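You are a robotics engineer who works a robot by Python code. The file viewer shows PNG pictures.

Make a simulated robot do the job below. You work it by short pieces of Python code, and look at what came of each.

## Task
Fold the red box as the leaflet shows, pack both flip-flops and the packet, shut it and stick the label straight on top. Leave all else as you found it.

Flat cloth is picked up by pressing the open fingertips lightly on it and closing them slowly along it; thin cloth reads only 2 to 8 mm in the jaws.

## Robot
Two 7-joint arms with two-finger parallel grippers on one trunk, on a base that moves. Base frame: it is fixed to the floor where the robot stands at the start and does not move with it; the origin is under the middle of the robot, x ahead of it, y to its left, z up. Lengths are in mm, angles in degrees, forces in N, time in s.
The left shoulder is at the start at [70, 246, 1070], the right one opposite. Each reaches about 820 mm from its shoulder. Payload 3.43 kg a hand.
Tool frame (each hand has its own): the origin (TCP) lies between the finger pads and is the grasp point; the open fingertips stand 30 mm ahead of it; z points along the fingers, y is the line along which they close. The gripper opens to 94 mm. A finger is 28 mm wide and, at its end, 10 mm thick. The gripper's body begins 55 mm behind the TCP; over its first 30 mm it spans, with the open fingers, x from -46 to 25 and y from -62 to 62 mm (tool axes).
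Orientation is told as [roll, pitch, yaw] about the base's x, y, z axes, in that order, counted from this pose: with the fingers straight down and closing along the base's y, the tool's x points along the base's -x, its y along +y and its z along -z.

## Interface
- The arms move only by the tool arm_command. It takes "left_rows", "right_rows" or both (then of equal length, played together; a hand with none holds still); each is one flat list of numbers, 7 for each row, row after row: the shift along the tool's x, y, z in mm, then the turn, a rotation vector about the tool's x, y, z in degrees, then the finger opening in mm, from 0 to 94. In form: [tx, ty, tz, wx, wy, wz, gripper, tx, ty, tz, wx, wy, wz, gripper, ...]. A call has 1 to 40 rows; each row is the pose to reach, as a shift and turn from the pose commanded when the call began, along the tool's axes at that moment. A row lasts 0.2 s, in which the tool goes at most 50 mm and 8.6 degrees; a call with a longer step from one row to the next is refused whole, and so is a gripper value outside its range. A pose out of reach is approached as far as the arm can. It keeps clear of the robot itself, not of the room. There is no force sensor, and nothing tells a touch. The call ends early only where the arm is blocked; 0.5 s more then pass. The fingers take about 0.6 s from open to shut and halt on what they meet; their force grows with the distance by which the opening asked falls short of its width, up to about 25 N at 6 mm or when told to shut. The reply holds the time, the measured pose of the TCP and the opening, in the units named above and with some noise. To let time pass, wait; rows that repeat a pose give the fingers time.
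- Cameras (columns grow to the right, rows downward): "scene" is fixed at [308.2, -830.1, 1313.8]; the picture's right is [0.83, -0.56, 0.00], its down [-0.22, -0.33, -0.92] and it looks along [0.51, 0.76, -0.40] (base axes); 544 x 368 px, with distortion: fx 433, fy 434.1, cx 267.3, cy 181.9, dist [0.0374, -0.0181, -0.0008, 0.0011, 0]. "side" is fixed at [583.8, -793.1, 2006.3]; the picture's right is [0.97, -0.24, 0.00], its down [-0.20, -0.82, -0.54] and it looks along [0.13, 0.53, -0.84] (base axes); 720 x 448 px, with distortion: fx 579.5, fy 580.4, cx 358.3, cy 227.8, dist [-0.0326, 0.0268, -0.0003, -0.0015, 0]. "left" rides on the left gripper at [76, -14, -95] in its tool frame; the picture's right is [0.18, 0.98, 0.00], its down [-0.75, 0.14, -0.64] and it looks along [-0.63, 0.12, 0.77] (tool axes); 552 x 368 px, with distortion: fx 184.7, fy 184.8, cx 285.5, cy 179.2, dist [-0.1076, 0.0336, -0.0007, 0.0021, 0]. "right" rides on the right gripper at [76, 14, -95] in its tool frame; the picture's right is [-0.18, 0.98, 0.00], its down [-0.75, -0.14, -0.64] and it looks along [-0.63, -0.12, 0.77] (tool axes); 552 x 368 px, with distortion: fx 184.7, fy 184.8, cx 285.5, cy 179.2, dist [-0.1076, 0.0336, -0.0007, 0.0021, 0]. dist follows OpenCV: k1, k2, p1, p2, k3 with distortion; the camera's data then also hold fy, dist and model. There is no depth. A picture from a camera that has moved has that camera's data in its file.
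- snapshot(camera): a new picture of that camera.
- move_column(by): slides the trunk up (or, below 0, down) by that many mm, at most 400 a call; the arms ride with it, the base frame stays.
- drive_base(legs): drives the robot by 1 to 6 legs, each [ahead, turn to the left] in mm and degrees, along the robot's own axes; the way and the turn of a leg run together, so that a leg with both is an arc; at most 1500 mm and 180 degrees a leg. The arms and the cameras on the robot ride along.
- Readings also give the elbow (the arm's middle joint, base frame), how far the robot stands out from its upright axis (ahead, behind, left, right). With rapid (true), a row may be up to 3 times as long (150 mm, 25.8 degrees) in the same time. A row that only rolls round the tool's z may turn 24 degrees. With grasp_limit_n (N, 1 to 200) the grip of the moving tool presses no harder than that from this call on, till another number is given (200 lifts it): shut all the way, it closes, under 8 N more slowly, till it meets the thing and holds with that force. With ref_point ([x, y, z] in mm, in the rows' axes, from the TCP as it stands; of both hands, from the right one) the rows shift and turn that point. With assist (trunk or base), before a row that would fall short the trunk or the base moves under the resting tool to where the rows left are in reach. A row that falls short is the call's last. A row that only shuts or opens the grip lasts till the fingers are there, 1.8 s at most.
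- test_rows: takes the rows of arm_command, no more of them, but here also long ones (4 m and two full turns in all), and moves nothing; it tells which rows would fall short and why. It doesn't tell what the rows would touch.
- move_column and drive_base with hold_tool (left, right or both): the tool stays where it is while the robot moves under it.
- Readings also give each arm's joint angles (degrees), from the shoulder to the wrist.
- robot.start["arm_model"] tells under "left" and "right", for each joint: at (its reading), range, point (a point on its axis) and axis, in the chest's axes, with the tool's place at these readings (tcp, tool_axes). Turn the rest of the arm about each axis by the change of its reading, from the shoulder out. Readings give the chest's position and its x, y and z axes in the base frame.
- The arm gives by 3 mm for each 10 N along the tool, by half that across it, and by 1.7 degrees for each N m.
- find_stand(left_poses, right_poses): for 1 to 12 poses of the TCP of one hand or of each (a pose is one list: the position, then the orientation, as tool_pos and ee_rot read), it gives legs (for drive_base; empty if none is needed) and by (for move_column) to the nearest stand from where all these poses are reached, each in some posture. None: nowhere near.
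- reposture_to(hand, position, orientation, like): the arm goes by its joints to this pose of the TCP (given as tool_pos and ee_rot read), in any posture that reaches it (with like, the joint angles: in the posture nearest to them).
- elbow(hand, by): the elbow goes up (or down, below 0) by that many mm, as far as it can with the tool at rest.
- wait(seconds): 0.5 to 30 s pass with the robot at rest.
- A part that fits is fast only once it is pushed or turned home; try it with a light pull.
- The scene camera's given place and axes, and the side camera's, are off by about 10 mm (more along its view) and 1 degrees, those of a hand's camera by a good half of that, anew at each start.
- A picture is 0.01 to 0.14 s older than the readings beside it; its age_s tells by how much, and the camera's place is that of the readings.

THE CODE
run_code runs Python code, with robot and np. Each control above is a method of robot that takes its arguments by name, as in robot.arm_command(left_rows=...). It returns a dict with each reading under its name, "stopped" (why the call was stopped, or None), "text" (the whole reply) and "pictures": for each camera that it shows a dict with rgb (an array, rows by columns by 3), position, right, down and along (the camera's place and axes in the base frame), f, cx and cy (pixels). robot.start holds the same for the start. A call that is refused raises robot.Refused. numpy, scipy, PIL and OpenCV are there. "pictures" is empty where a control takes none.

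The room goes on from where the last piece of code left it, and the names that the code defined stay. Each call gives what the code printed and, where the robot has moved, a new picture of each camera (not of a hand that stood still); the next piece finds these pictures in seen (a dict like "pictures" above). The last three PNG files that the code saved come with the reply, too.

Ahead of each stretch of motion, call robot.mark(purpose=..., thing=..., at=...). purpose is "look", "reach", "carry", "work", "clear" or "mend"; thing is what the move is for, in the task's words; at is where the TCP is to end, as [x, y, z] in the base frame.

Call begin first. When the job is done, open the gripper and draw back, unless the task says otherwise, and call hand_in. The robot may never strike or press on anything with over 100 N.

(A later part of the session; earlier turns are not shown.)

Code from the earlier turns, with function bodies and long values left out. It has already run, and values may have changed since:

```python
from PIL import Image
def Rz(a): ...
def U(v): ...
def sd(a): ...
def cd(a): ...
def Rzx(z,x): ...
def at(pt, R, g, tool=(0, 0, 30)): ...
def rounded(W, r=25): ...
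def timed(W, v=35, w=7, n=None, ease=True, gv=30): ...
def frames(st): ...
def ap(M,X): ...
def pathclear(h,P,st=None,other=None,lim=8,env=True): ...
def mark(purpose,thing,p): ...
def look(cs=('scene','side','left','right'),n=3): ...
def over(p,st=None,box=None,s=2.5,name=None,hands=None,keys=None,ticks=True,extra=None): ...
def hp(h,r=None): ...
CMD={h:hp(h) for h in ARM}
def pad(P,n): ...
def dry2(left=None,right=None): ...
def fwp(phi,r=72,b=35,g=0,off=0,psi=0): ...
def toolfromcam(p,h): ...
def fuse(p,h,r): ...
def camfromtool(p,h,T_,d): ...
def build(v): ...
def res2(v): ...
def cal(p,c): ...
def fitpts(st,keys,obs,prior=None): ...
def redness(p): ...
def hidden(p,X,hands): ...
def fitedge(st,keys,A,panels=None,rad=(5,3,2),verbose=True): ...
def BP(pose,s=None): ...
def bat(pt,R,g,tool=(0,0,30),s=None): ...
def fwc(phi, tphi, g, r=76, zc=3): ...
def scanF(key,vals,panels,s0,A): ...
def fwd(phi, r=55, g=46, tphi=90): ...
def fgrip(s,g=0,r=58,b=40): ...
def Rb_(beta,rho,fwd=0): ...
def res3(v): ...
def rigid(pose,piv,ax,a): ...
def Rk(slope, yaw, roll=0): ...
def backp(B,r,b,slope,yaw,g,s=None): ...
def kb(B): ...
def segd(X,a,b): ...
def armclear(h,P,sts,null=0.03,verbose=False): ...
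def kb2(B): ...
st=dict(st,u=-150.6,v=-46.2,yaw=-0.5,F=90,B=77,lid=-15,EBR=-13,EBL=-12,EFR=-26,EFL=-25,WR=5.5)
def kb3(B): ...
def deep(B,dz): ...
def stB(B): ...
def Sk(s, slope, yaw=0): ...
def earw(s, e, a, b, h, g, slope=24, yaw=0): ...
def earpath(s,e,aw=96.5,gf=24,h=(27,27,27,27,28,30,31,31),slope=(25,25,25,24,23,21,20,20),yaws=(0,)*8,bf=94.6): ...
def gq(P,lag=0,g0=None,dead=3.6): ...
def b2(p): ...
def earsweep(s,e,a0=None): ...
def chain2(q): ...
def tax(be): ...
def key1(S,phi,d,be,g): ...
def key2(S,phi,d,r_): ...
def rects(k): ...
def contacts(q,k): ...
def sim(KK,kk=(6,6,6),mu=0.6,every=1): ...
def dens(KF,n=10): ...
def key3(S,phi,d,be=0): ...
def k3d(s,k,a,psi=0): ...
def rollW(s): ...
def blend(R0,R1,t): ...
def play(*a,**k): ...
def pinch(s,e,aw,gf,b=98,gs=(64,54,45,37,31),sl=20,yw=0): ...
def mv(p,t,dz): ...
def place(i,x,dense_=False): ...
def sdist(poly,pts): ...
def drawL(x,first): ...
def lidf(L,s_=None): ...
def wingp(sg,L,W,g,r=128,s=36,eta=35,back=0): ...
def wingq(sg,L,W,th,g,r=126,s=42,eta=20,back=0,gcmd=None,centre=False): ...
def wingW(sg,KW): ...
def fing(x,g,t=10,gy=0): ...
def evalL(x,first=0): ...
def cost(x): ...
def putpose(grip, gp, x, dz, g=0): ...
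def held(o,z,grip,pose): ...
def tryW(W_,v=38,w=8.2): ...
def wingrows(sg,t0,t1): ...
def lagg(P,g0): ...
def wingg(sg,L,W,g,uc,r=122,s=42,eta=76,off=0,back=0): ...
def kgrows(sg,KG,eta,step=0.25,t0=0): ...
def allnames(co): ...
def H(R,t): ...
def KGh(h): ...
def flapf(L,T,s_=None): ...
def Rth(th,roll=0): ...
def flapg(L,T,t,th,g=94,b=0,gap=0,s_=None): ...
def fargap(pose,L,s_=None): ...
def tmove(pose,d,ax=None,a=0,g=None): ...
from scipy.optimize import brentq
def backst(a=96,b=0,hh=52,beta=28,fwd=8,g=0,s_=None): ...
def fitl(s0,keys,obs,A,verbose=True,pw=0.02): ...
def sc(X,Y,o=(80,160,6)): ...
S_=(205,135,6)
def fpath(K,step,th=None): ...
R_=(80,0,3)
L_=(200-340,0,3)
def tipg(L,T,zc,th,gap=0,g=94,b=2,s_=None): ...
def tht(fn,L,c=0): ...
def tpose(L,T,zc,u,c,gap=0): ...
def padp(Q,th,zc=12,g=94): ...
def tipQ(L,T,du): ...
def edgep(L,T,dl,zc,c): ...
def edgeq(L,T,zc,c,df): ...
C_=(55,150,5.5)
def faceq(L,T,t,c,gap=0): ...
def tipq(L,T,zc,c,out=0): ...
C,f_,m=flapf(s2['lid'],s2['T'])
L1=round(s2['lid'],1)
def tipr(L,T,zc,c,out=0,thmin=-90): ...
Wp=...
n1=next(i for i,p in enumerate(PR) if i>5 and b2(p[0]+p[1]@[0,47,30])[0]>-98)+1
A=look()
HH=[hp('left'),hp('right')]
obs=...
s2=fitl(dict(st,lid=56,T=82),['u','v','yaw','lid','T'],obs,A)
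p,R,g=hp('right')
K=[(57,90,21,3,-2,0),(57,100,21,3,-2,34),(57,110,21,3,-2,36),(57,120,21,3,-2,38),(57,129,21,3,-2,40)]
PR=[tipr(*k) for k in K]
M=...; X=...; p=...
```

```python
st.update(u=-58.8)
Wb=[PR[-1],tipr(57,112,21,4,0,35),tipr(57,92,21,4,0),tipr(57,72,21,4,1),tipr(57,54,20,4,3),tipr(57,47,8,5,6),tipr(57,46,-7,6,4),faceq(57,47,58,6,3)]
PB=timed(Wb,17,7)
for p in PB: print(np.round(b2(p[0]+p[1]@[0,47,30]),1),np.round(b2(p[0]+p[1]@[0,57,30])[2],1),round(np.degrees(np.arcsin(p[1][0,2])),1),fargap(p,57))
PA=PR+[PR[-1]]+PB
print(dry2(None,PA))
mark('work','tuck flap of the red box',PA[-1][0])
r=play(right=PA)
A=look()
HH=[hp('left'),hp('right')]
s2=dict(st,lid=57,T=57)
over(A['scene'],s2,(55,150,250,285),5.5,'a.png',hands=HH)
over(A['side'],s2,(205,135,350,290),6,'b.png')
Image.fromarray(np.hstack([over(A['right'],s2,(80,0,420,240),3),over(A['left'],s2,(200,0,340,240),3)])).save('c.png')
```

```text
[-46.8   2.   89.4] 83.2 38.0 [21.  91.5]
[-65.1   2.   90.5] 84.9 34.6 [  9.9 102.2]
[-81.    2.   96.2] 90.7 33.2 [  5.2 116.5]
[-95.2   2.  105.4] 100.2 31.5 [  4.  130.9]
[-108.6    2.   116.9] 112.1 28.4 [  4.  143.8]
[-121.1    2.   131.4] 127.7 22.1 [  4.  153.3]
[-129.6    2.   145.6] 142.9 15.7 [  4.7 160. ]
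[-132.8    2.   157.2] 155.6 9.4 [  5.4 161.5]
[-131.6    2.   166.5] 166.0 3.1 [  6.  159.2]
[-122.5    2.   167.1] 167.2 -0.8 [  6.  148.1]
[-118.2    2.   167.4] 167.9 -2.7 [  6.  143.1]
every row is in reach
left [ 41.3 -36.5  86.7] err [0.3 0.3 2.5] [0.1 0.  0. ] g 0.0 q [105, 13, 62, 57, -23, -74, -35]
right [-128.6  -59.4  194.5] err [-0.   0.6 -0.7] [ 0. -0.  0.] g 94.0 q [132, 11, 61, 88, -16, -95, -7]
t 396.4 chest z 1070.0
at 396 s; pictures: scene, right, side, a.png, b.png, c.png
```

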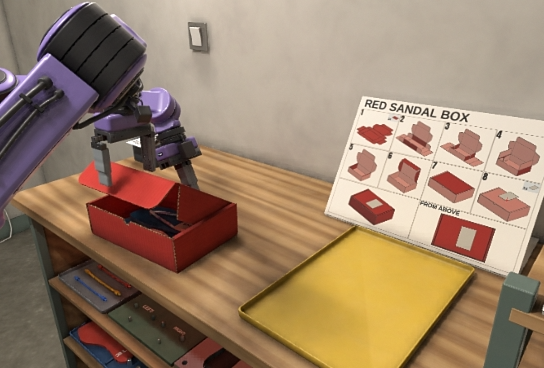

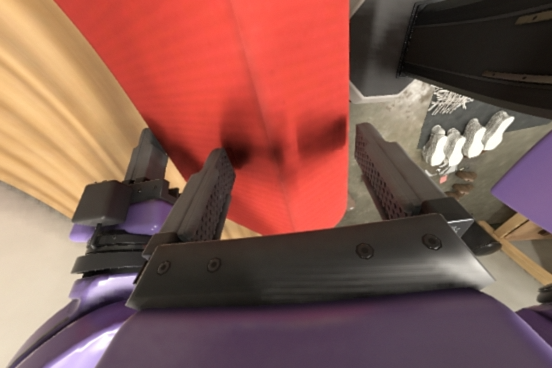

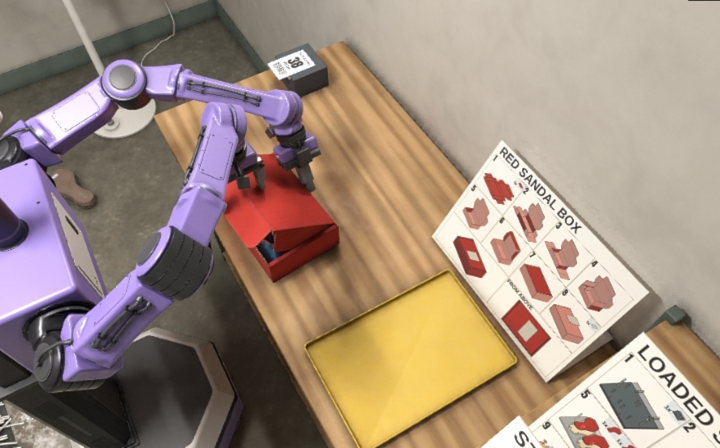

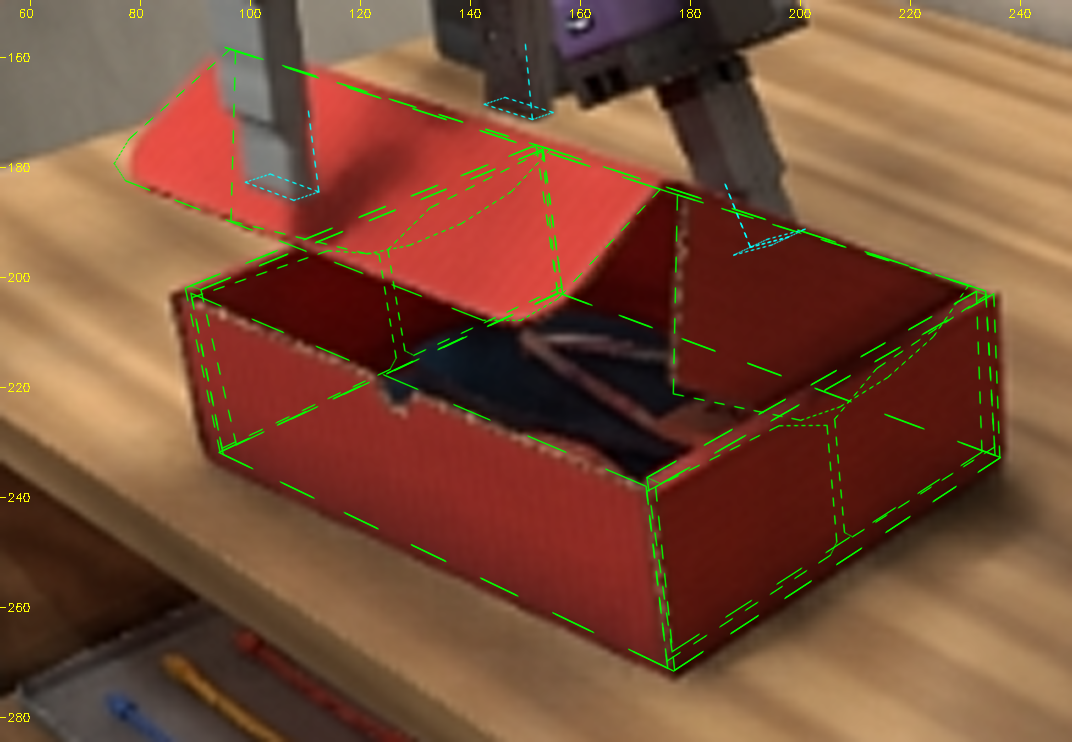

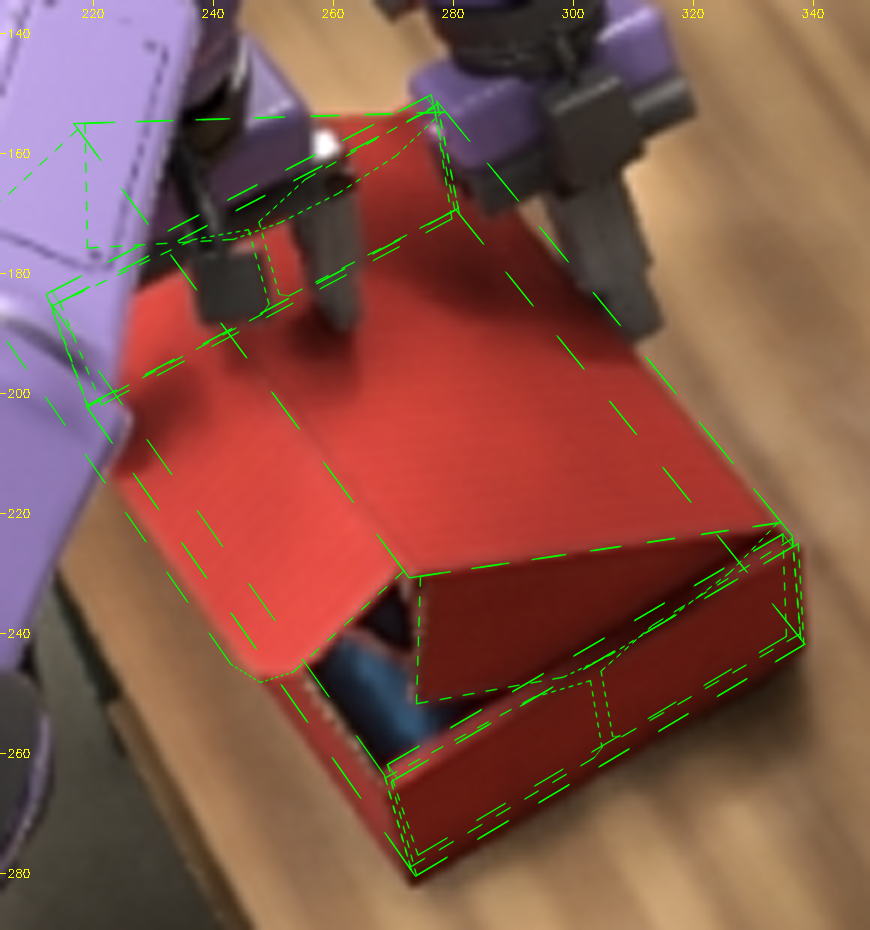

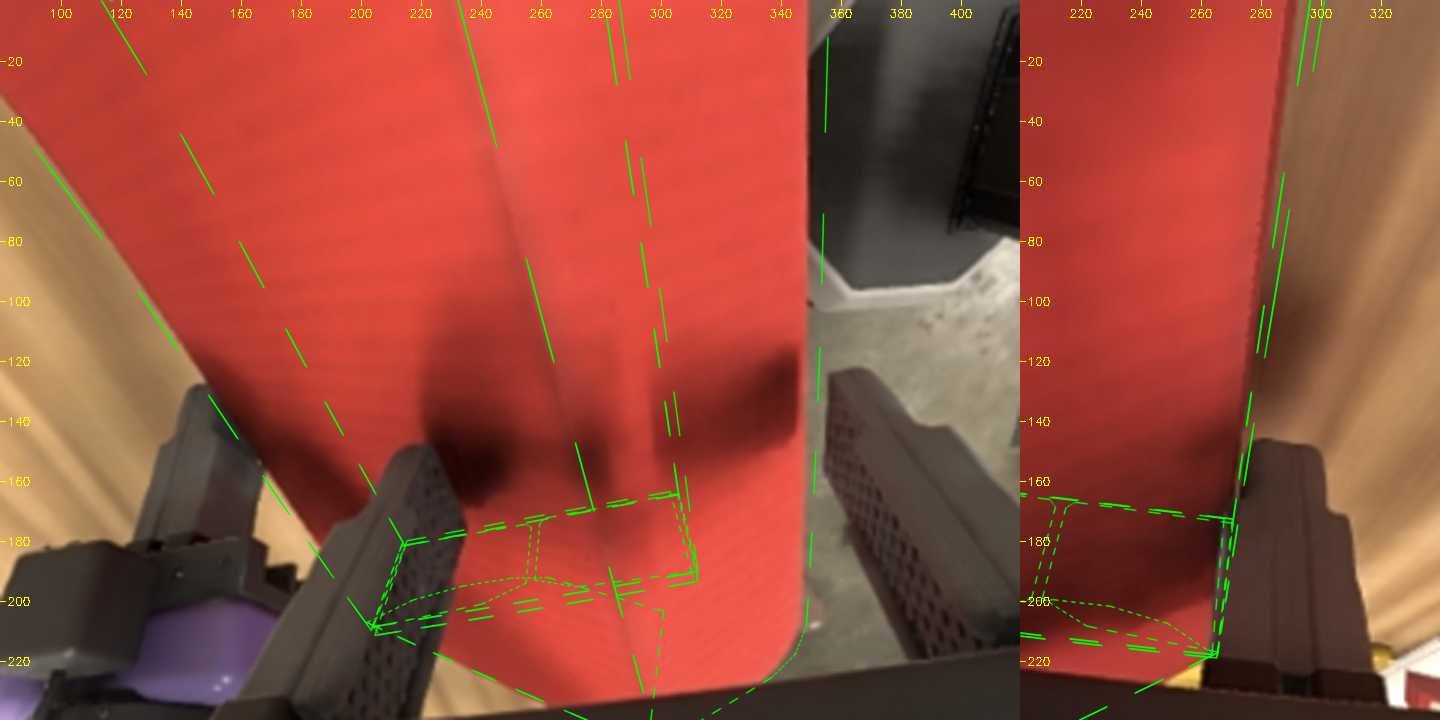

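```python
obs=[('side',sc(413,886,S_),'base',(-91.5,-138,-1),None),('side',sc(809,650,S_),'base',(91.5,-138,-1),None),('side',sc(411,577,S_),'lid',(347,-126.5,-1),None),
 ('scene',sc(670,677,C_),'base',(-91.5,-138,-1),None),('scene',sc(1008,460,C_),'base',(91.5,-138,-1),None),('scene',sc(205,455,C_),'base',(-92,137,-1),None),
 ('scene',sc(440,297,C_),'T',(417,-103,0),(417,103,0)),('scene',sc(180,202,C_),'T',(417,-103,0),(417,103,0)),('scene',sc(612,238,C_),'T',(347,-123,0),(400,-123,0)),('scene',sc(172,98,C_),'T',(347,123,0),(400,123,0)),
 ('right',sc(0,92,R_),'lid',(167,-126,-1),(167,126,-1)),('right',sc(300,510,R_),'lid',(167,-126,-1),(167,126,-1)),
 ('right',sc(490,120,R_),'lid',(347,-126,-1),(347,126,-1)),('right',sc(628,680,R_),'lid',(347,-126,-1),(347,126,-1)),
 ('right',sc(808,100,R_),'T',(417,-103,-1),(417,103,-1)),('right',sc(805,560,R_),'T',(417,-103,-1),(417,103,-1)),
 ('left',sc(1290,10,L_),'B',(167,-126,-1),(167,126,-1)),('left',sc(1238,420,L_),'B',(167,-126,-1),(167,126,-1))]
s2=fitl(dict(st,lid=56,T=62),['u','v','yaw','lid','T'],obs,A)
L2=round(s2['lid'],1); T2=round(s2['T'],1)
st.update(u=-60.5,lid=L2,T=T2,yaw=4.5)
Wp=[CMD['right'],faceq(L2,T2,57,4,0),faceq(L2,T2+12,57,4,-1),faceq(L2+0.5,88,57,3,-2),faceq(L2+1,98,57,3,-3),faceq(L2+2,106,57,3,-3)]
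PR=timed(Wp,11,6)
for p in PR: print(np.round(b2(p[0]+p[1]@[0,47,30]),1),np.round(b2(p[0]+p[1]@[0,57,30])[2],1),round(np.degrees(np.arcsin(p[1][0,2])),1),fargap(p,L2))
pathclear('right',PR[-1:],dict(st,lid=L2+2,T=107),hp('left'),lim=20)
tx=dry2(None,PR); print(tx)
if 54<L2<59 and 57<T2<70 and tx.startswith('every'):
    mark('work','tuck flap of the red box',PR[-1][0])
    r=play(right=PR)
    A=look()
    HH=[hp('left'),hp('right')]
    s2=dict(st,lid=L2+2,T=106,u=-59)
    over(A['scene'],s2,(55,150,250,285),5.5,'a.png',hands=HH)
    over(A['side'],s2,(205,135,350,290),6,'b.png')
    Image.fromarray(np.hstack([over(A['right'],s2,(80,0,420,240),3),over(A['left'],s2,(200,0,340,240),3)])).save('c.png')
```

```text
{'u': -62.4, 'v': -58.2, 'yaw': 4.4, 'lid': 55.3, 'T': 65.4} [[-0.5, 0.2], [-1.2, 0.5], [-0.4, -0.8], [-0.0, 0.7], [-1.5, 0.8], [1.0, 1.0], [1.2], [0.1], [0.3], [0.4], [-0.3], [-2.2], [-1.5], [3.4], [0.9], [-1.0], [0.1], [-0.2]]
[-113.3    2.2  162. ] 162.1 -0.4 [  3.2 138.2]
[-106.1    2.   150.4] 149.6 4.3 [  4.  130.3]
[-99.    2.  140.5] 139.2 7.2 [  3.5 122. ]
[-92.4   2.  132.7] 131.3 8.1 [  1.9 113.1]
[-85.1   2.  126.6] 125.2 8.2 [  1.2 103.8]
[-80.    2.  122.1] 120.7 8.0 [ 0.2 96.8]
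[-77.6   2.  120. ] 118.6 7.9 [-0.3 93.5]
right 1 clear: tip+/T 0.5@0, tip-/lid 6.2@0, fin+/T 11.2@0, fin-/otherhand 13.2@0, tip-/otherhand 17.5@0
every row is in reach
left [ 41.2 -36.6  86.7] err [0.2 0.2 2.5] [0.1 0.  0. ] g 0.0 q [105, 13, 62, 57, -23, -74, -34]
right [-96.6 -58.3 156.3] err [-0.8 -0.8  0.1] [-0.1  0.4 -0.1] g 94.0 q [130, 11, 59, 90, -33, -82, -8]
t 398.3 chest z 1069.0
at 398 s; pictures: scene, right, side, a.png, b.png, c.png
```

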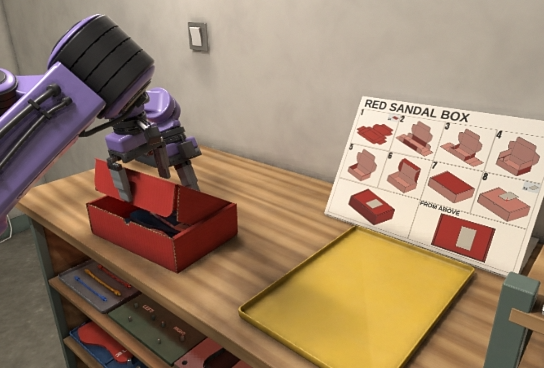

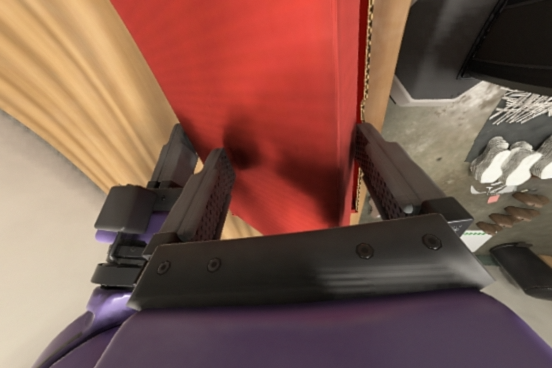

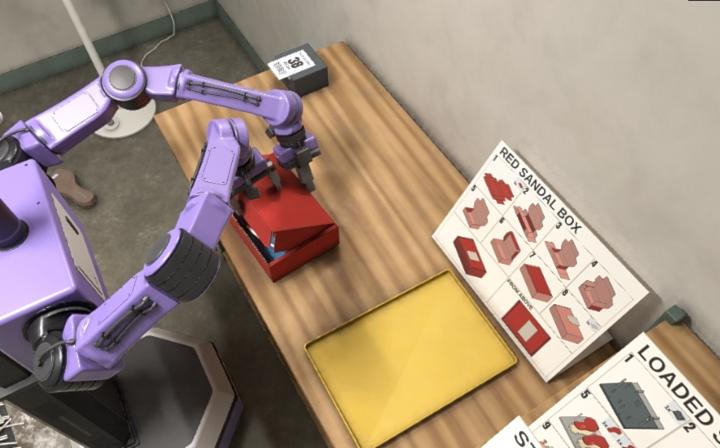

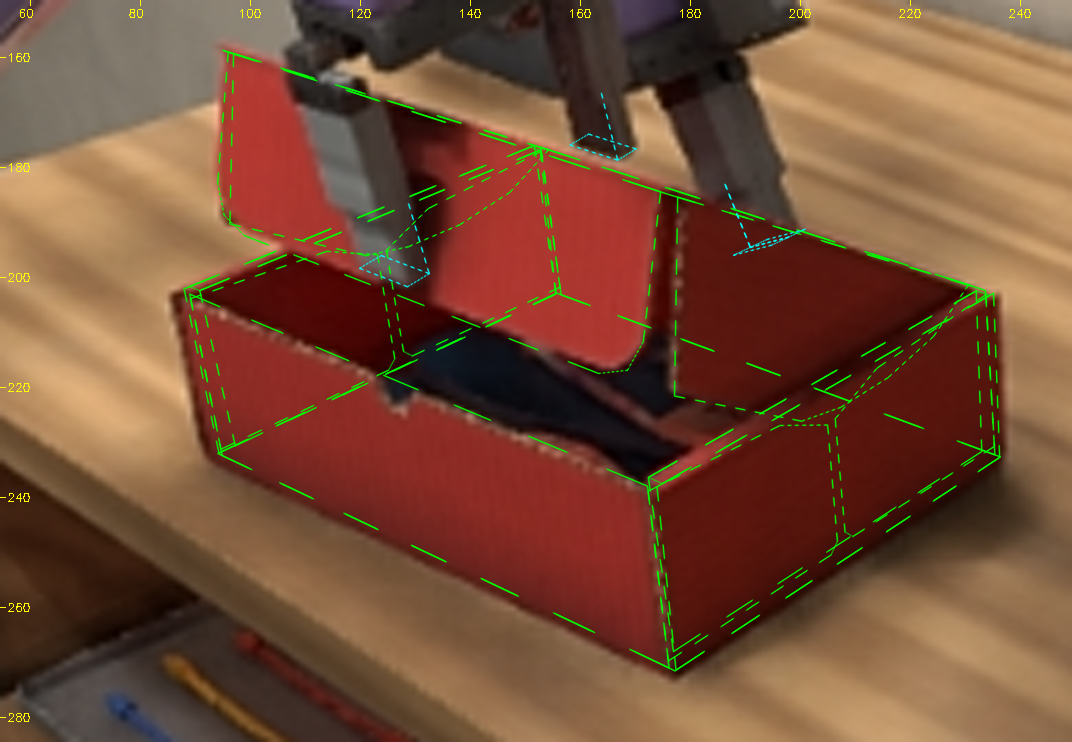

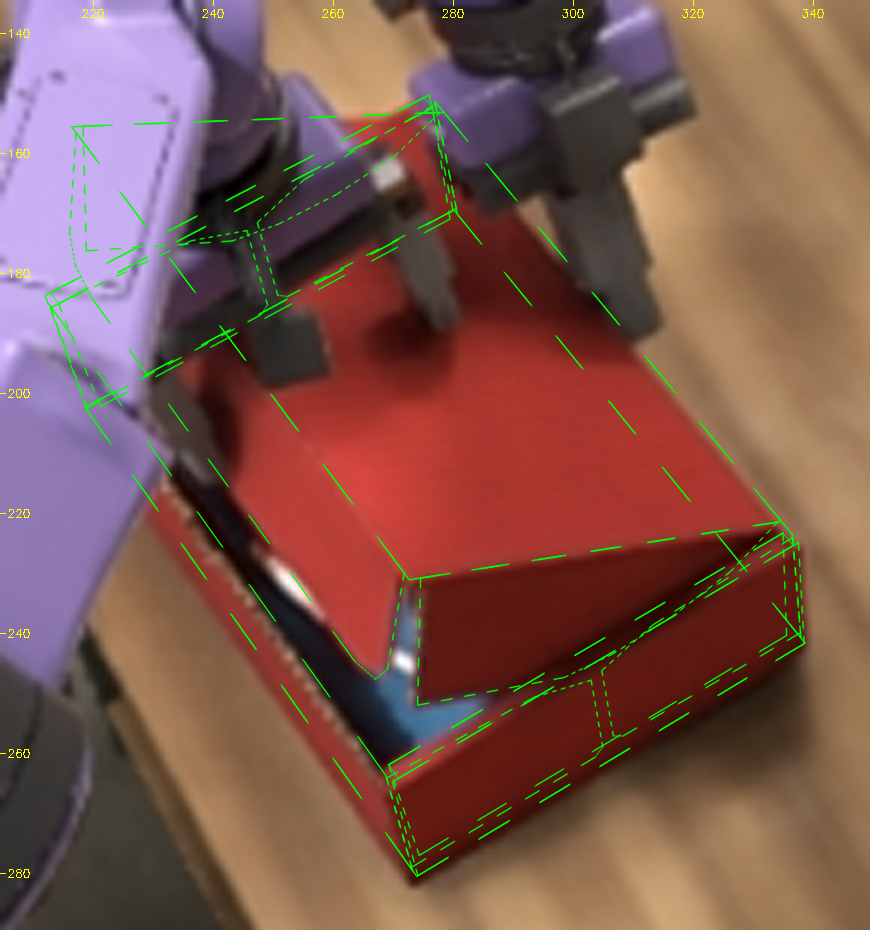

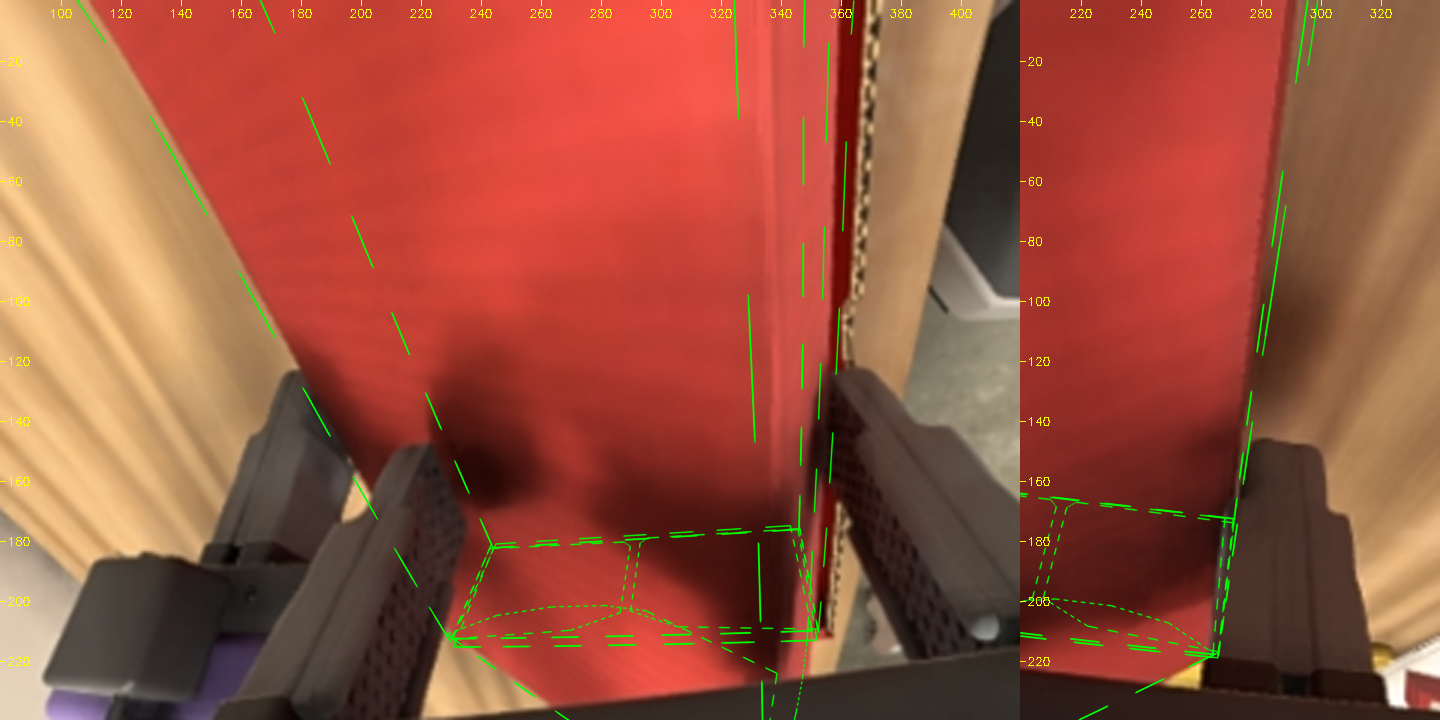

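```python
st.update(u=-61.8,v=-58,yaw=4.4,lid=56.5,T=107)
p,R,g=hp('right'); C,f_,m=flapf(56.5,107.5); X=b2(p+R@[0,47,30])-C; print('t',X@f_,'gap',X@m-3.4,fargap((p,R,g),56.5))
def nearq(L,a,hh,c,g=94):
    fn=lambda th: bat(np.array([a,2,hh]),Rth(th),g,tool=(0,g/2,30))
    return fn(tht(fn,L,c))
PR=[faceq(59,108,57,0),faceq(62,108.5,57,-1,-0.5),faceq(65,108.5,57,-1,-0.5),faceq(67.5,108,56,-1,-0.5),faceq(69.5,107,54,-1,-0.5),faceq(72,105,46.5,-1),faceq(75,102,37,-1),nearq(78,-94,85,-1)]
for p in PR: print(np.round(b2(p[0]+p[1]@[0,47,30]),1),np.round(b2(p[0]+p[1]@[0,57,30]),1),round(np.degrees(np.arcsin(p[1][0,2])),1),np.round(b2(p[0]+p[1]@[0,-47,30]),1))
tx=dry2(None,PR); print(tx)
mark('work','lid of the red box',PR[-1][0])
r=play(right=PR[:5])
A=look()
HH=[hp('left'),hp('right')]
s2=dict(st,lid=69.5,T=107)
over(A['scene'],s2,(55,150,250,285),5.5,'a.png',hands=HH)
over(A['side'],None,(205,135,350,290),6,'b.png')
Image.fromarray(np.hstack([over(A['right'],None,(80,0,420,240),3),over(A['left'],None,(200,0,340,240),3)])).save('c.png')
```

```text
t 58.932121768018305 gap -1.770634644814813 [ 1.7 93. ]
[-79.8   2.  115.1] [-89.7   2.  113.8] 7.6 [ 13.4   2.  127.5]
[-80.6   2.  106. ] [-90.5   2.  104.3] 9.5 [ 12.1   2.  121.6]
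[-81.9   2.   97. ] [-91.6   2.   94.8] 12.5 [  9.9   2.  117.4]
[-83.    2.   90.5] [-92.7   2.   88. ] 14.4 [  8.    2.  113.9]
[-84.2   2.   86.5] [-93.8   2.   83.9] 15.1 [  6.5   2.  111.1]
[-86.4   2.   86.6] [-96.2   2.   84.3] 12.8 [  5.2   2.  107.4]
[-88.6   2.   87. ] [-98.5   2.   85.3] 9.7 [  4.1   2.  102.8]
[-94.   2.  85.] [-103.9    2.    83.5] 8.6 [-1.1  2.  99.1]
every row is in reach
left [ 39.5 -37.   85. ] err [-1.5 -0.2  0.8] [0.1 0.  0. ] g 0.0 q [105, 13, 62, 57, -23, -74, -35]
right [-107.6  -59.3  130.5] err [0.9 0.3 2.7] [ 0.2 -0.6  0.3] g 94.0 q [132, 13, 57, 101, -48, -70, -2]
t 399.7 chest z 1071.7
at 400 s; pictures: scene, right, side, a.png, b.png, c.png
```

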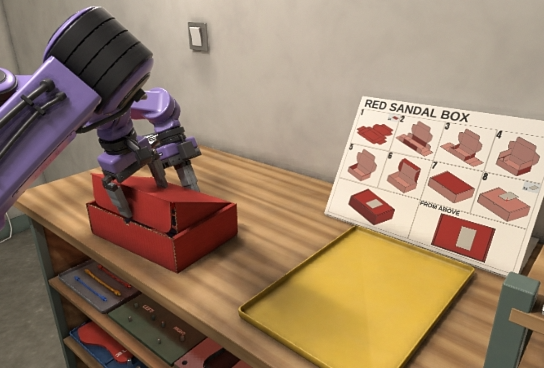

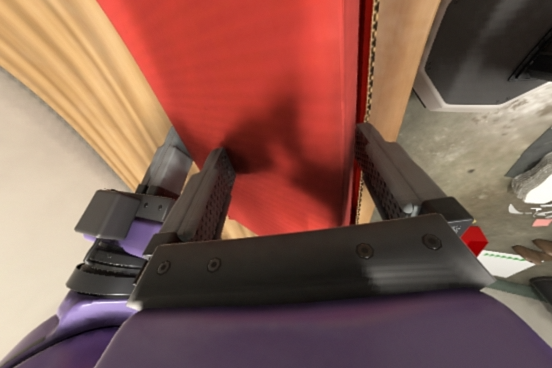

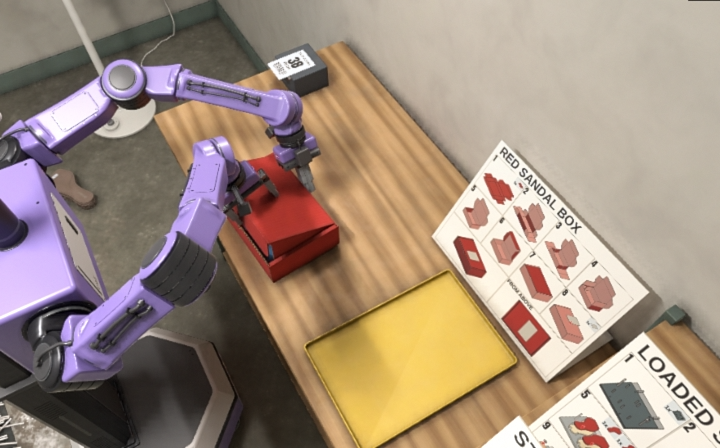

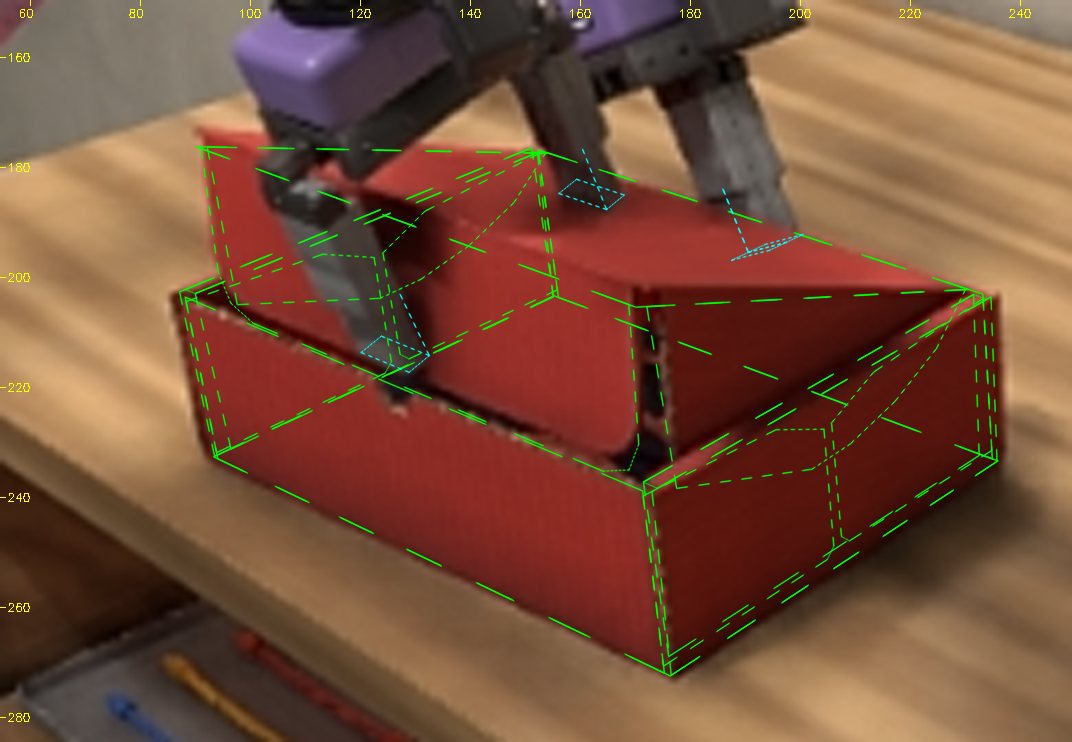

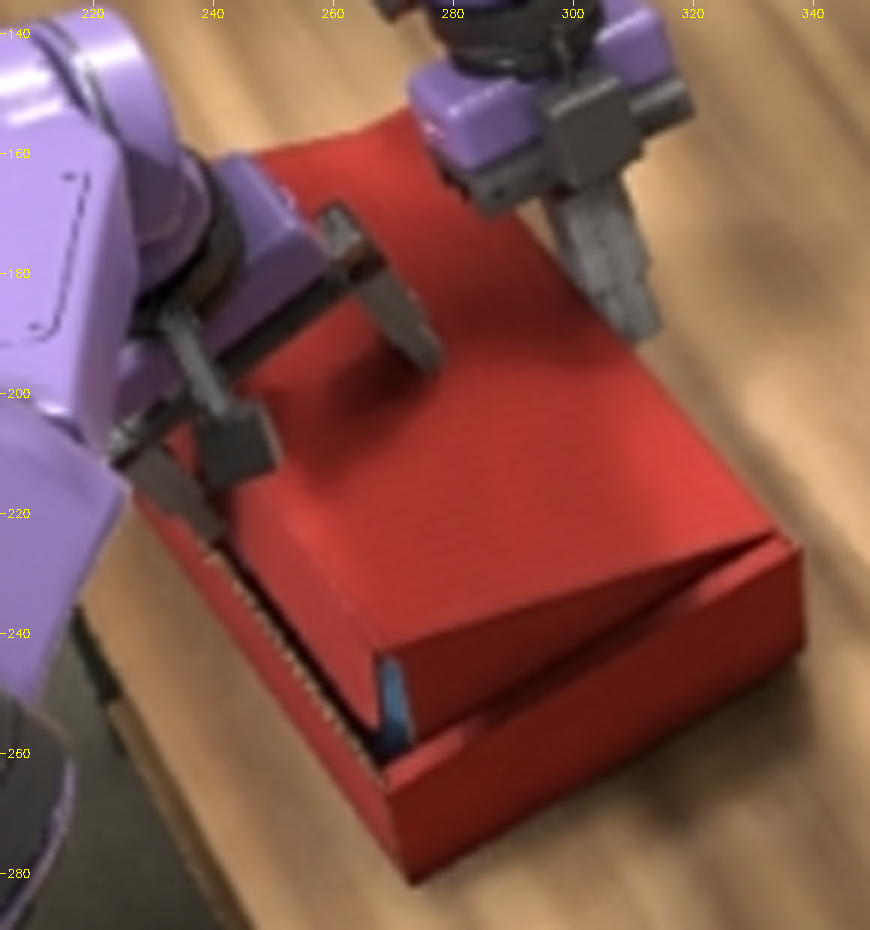

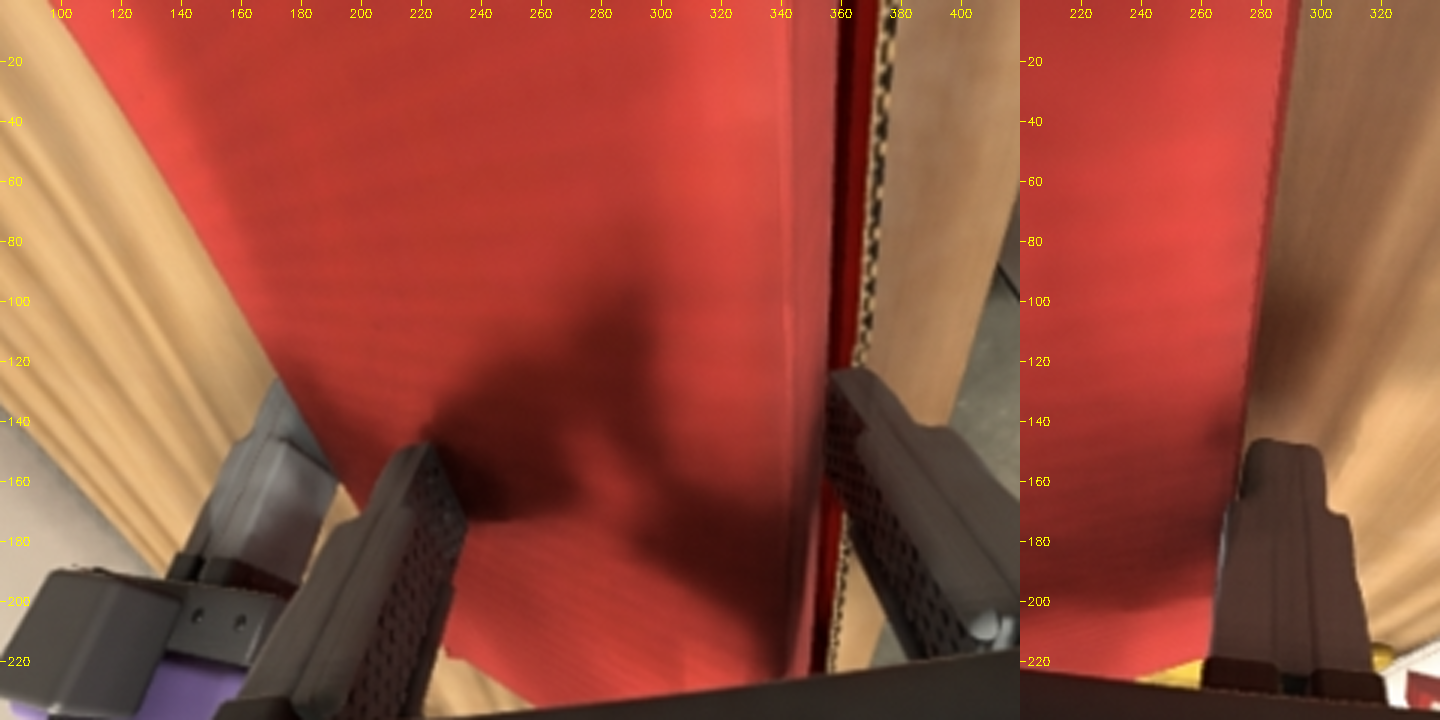

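```python
PR=[nearq(70.5,-84,85.5,-4),nearq(73,-85.5,85.5,-5),nearq(76,-89,85.5,-5),nearq(79,-94,85.5,-5),nearq(83,-97,85.5,-5)]
for p in PR: print(np.round(b2(p[0]+p[1]@[0,47,30]),1),np.round(b2(p[0]+p[1]@[0,57,30]),1),round(np.degrees(np.arcsin(p[1][0,2])),1),np.round(b2(p[0]+p[1]@[0,-47,30]),1))
tx=dry2(None,PR); print(tx)
mark('work','lid of the red box',PR[-1][0])
r=play(right=PR)
A=look()
HH=[hp('left'),hp('right')]
s2=dict(st,lid=83,T=96)
over(A['scene'],None,(55,150,250,285),5.5,'a.png',hands=HH)
over(A['side'],None,(205,135,350,290),6,'b.png')
Image.fromarray(np.hstack([over(A['right'],None,(80,0,420,240),3),over(A['left'],None,(200,0,340,240),3)])).save('c.png')
```

```text
[-84.    2.   85.5] [-93.8   2.   83.3] 12.5 [  7.8   2.  105.8]
[-85.5   2.   85.5] [-95.4   2.   83.9] 9.4 [  7.2   2.  101. ]
[-89.    2.   85.5] [-98.9   2.   84.3] 7.0 [ 4.3  2.  97. ]
[-94.    2.   85.5] [-104.     2.    84.7] 4.7 [-0.3  2.  93.2]
[-97.    2.   85.5] [-107.     2.    85.3] 0.9 [-3.  2. 87.]
every row is in reach
left [ 39.4 -37.   84.9] err [-1.6 -0.2  0.7] [ 0.1  0.1 -0. ] g 0.0 q [105, 13, 62, 57, -23, -74, -34]
right [-111.3  -60.5  118.5] err [ 1.  -0.6  2.2] [ 0.2 -0.7  0.2] g 94.0 q [126, 11, 58, 91, -31, -81, -9]
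t 401.2 chest z 1071.7
at 401 s; pictures: scene, right, side, a.png, b.png, c.png
```

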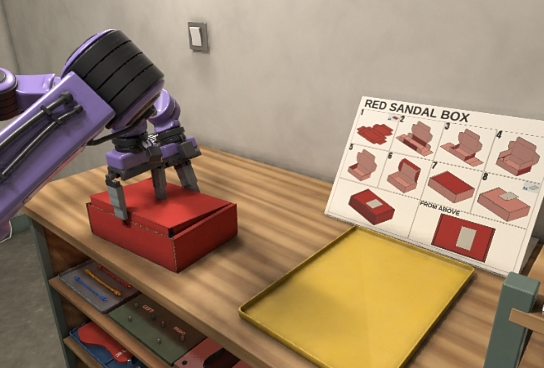

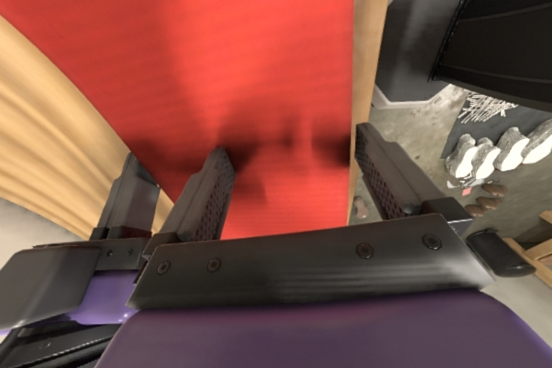

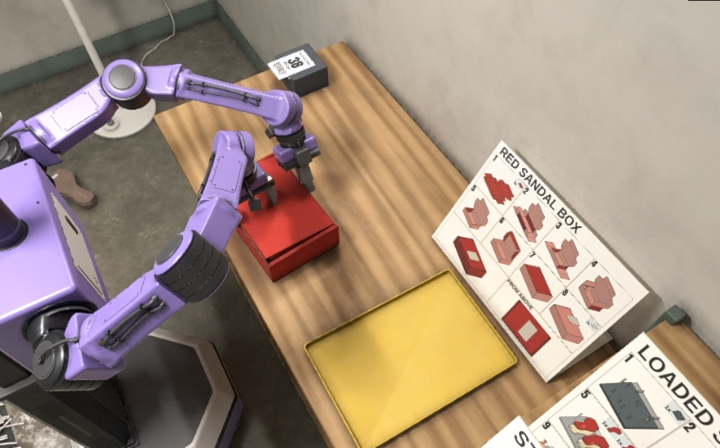

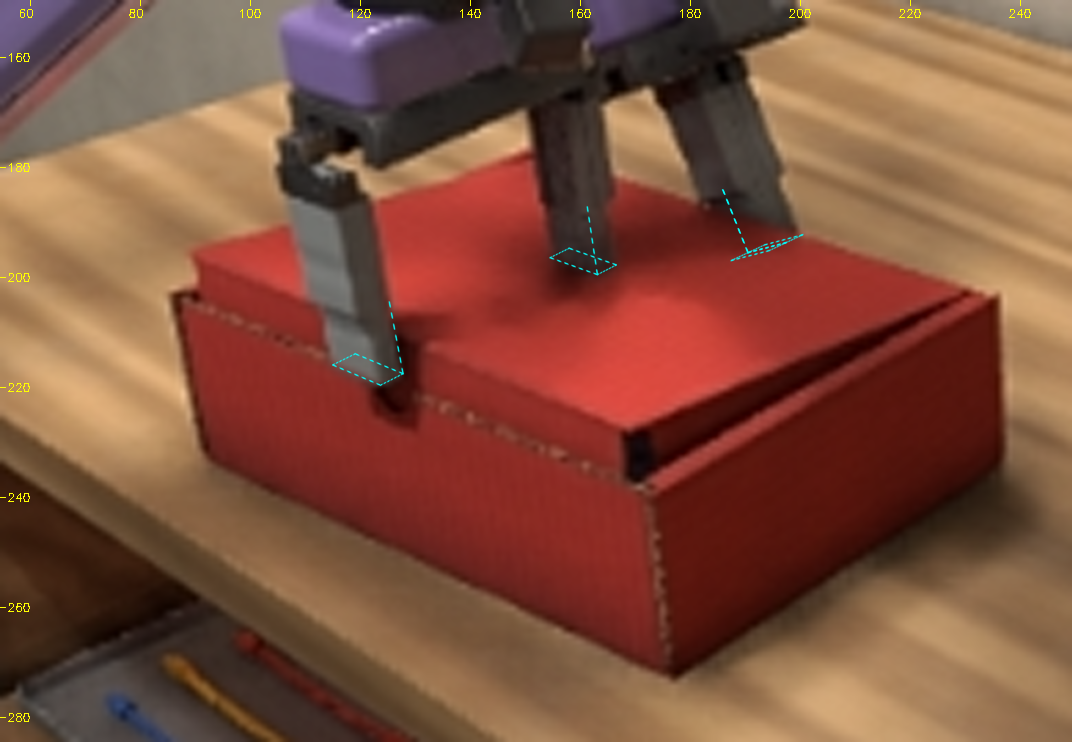

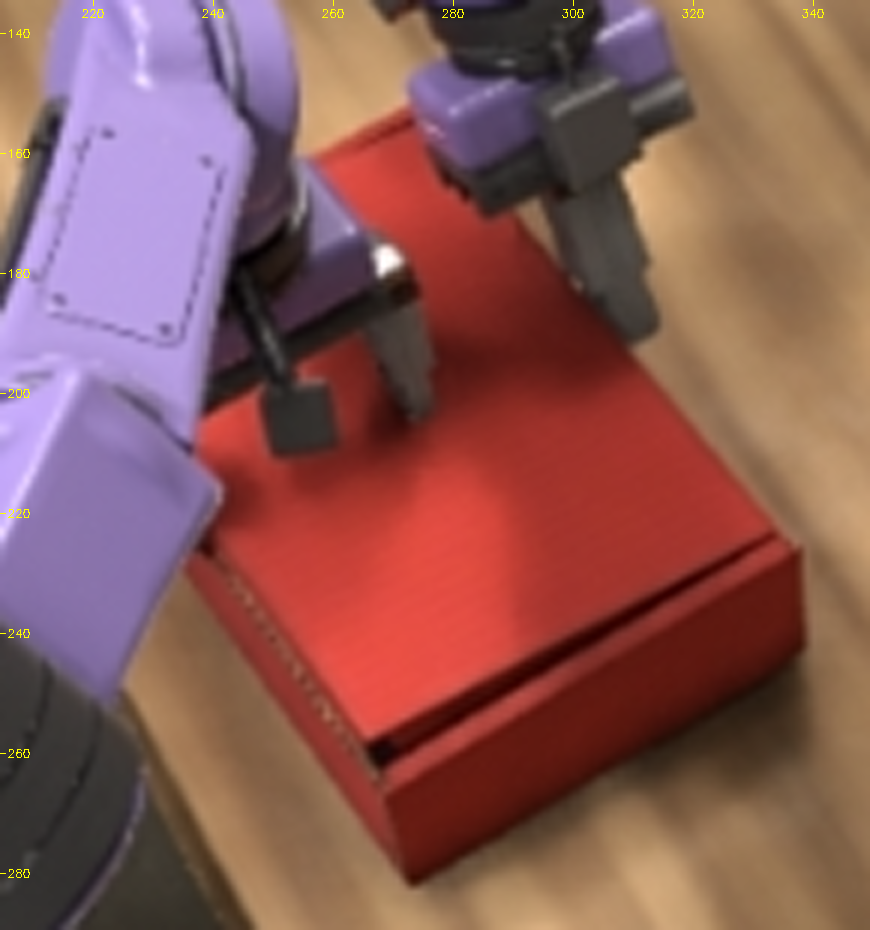

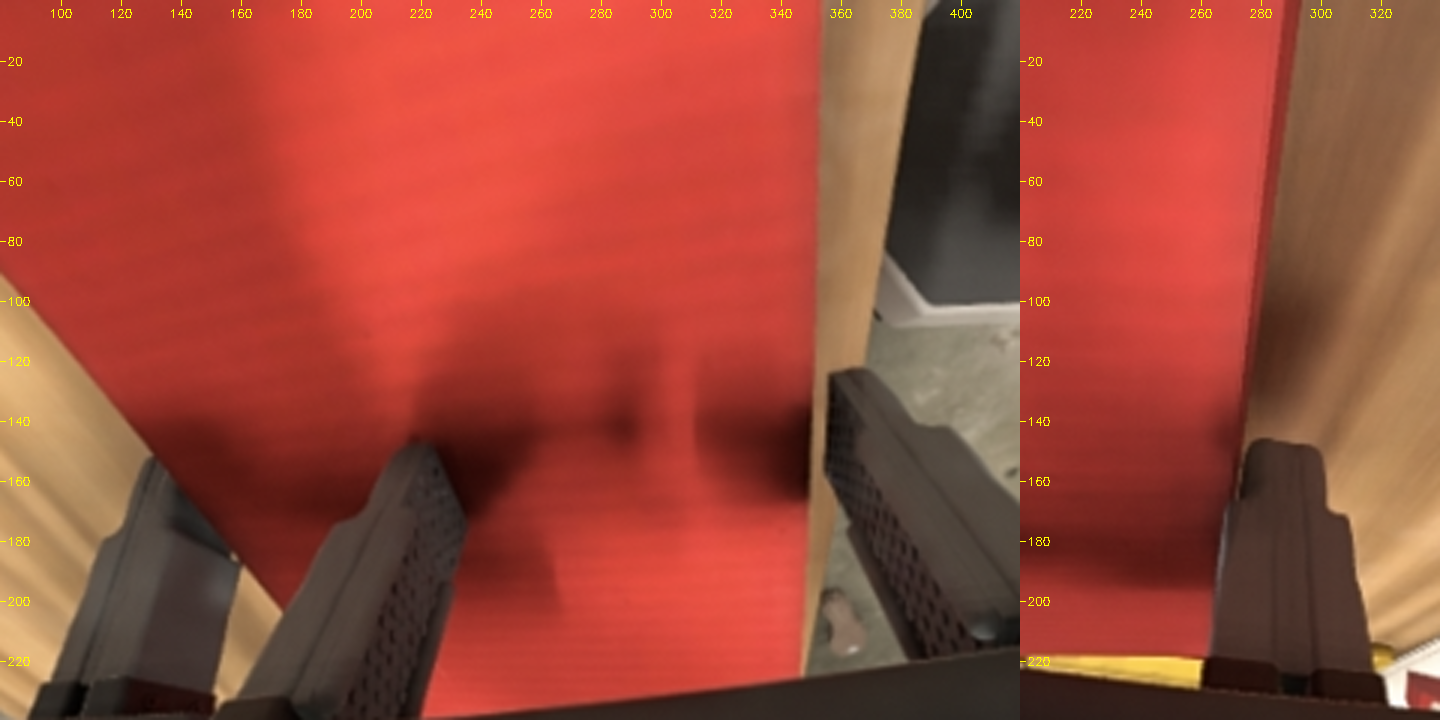

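```python
def Rlab(pitch,yaw=0): return Rz(yaw)@Rzx((cd(pitch),0,-sd(pitch)),(0,1,0))
pre=at(np.array([100,356.5,112.]),Rlab(28),30)
grasp=at(np.array([166,356.5,73.]),Rlab(6),0)
place=bat(np.array([-33,0,96.]),Rlab(12),0)
P0=CMD['left']
PL=gq(timed(rounded([P0,(P0[0]+[8,18,45],P0[1],0),(np.array([55,170,175.]),blend(P0[1],pre[1],0.5),10),pre],30),40,7.5),g0=0)
fin=nearq(90.6,-97.5,77,-4.5)
PR=timed([CMD['right'],fin],4,5,n=4)
print(np.round(b2(fin[0]+fin[1]@[0,47,30]),1),np.round(b2(fin[0]+fin[1]@[0,-47,30]),1))
pathclear('left',PL,dict(st,lid=88,T=92),hp('right'),lim=20)
PG=timed([pre,grasp],20,6); up=(grasp[0]+[-30,0,70],grasp[1],0); PP_=timed(rounded([grasp,up,(place[0]+[0,0,70],place[1],0),place],30),40,7)
Q=armclear('left',PL+PG+PP_,dict(st,lid=90,T=90)); print(np.round(Q[::3]).astype(int))
print(len(PL),dry2(PL,PR)); print(dry2(PL+PG+PP_[::2]+PP_[-1:]))
pathclear('left',PG,dict(st,lid=90,T=90),lim=30); pathclear('left',PP_,dict(st,lid=90,T=90),lim=20)
```

```text
[-97.5   2.   77. ] [-3.5  2.  75.3]
left 13 clear: tip-/B 5.1@0, tip-/lid 5.1@0, fin-/B 13.0@0, fin-/lid 13.0@0, tip+/B 15.1@0, tip+/lid 15.1@0
left forearm gap [147, 177, 189, 200, 212, 224, 234, 235, 236, 240, 248, 257, 262, 256, 246, 237, 231, 234, 236, 237, 240, 225, 196, 168, 142, 110, 92, 83, 86, 99, 114, 131, 148, 142, 128, 122] ik err 3.8
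[[ 105   13   63   56  -22  -76  -35]
 [ 118   28   57   74  -35  -67  -35]
 [ 129   44   49   91  -59  -53  -34]
 [ 132   59   39   99  -97  -37  -28]
 [ 124   69   42   97 -130  -28  -16]
 [  69   69  100   90 -162  -26   -7]
 [  37   52  145   78 -162  -16  -40]
 [  35   63  145   98 -162  -32  -22]
 [  32   59  145  117 -162  -58  -11]
 [ 129   42   37  128 -147  -84   59]
 [ 123   26   52  130 -122 -107   69]
 [ 117    6   60  123 -102 -124   83]]
13 every row is in reach
left hand would fall short: row 18, 19, 20, 21, 22, 23, 24 (row 18: joint 3, 5 at its end (1 is at the shoulder); short by 4.0 mm and 2.0 degrees; another posture of the arm reaches the last pose; with assist the robot looks for a place from which the rows are in reach)
left 6 clear: tip-/label -1.3@5, tip+/label -1.3@5, fin+/label 2.0@5, fin-/label 2.0@5, tip+/disp 10.0@5, tip-/disp 10.0@5, body/table 20.2@5
left 17 clear: tip-/label 4.1@0, fin-/lid 8.9@16, tip-/lid 9.0@16, fin-/label 10.5@0, tip+/label 14.1@0, fin-/T 14.2@16, fin-/F 14.6@16, tip-/disp 18.7@0, tip+/lid 18.7@16, fin+/label 19.0@0
at 401 s; pictures: scene, side
```

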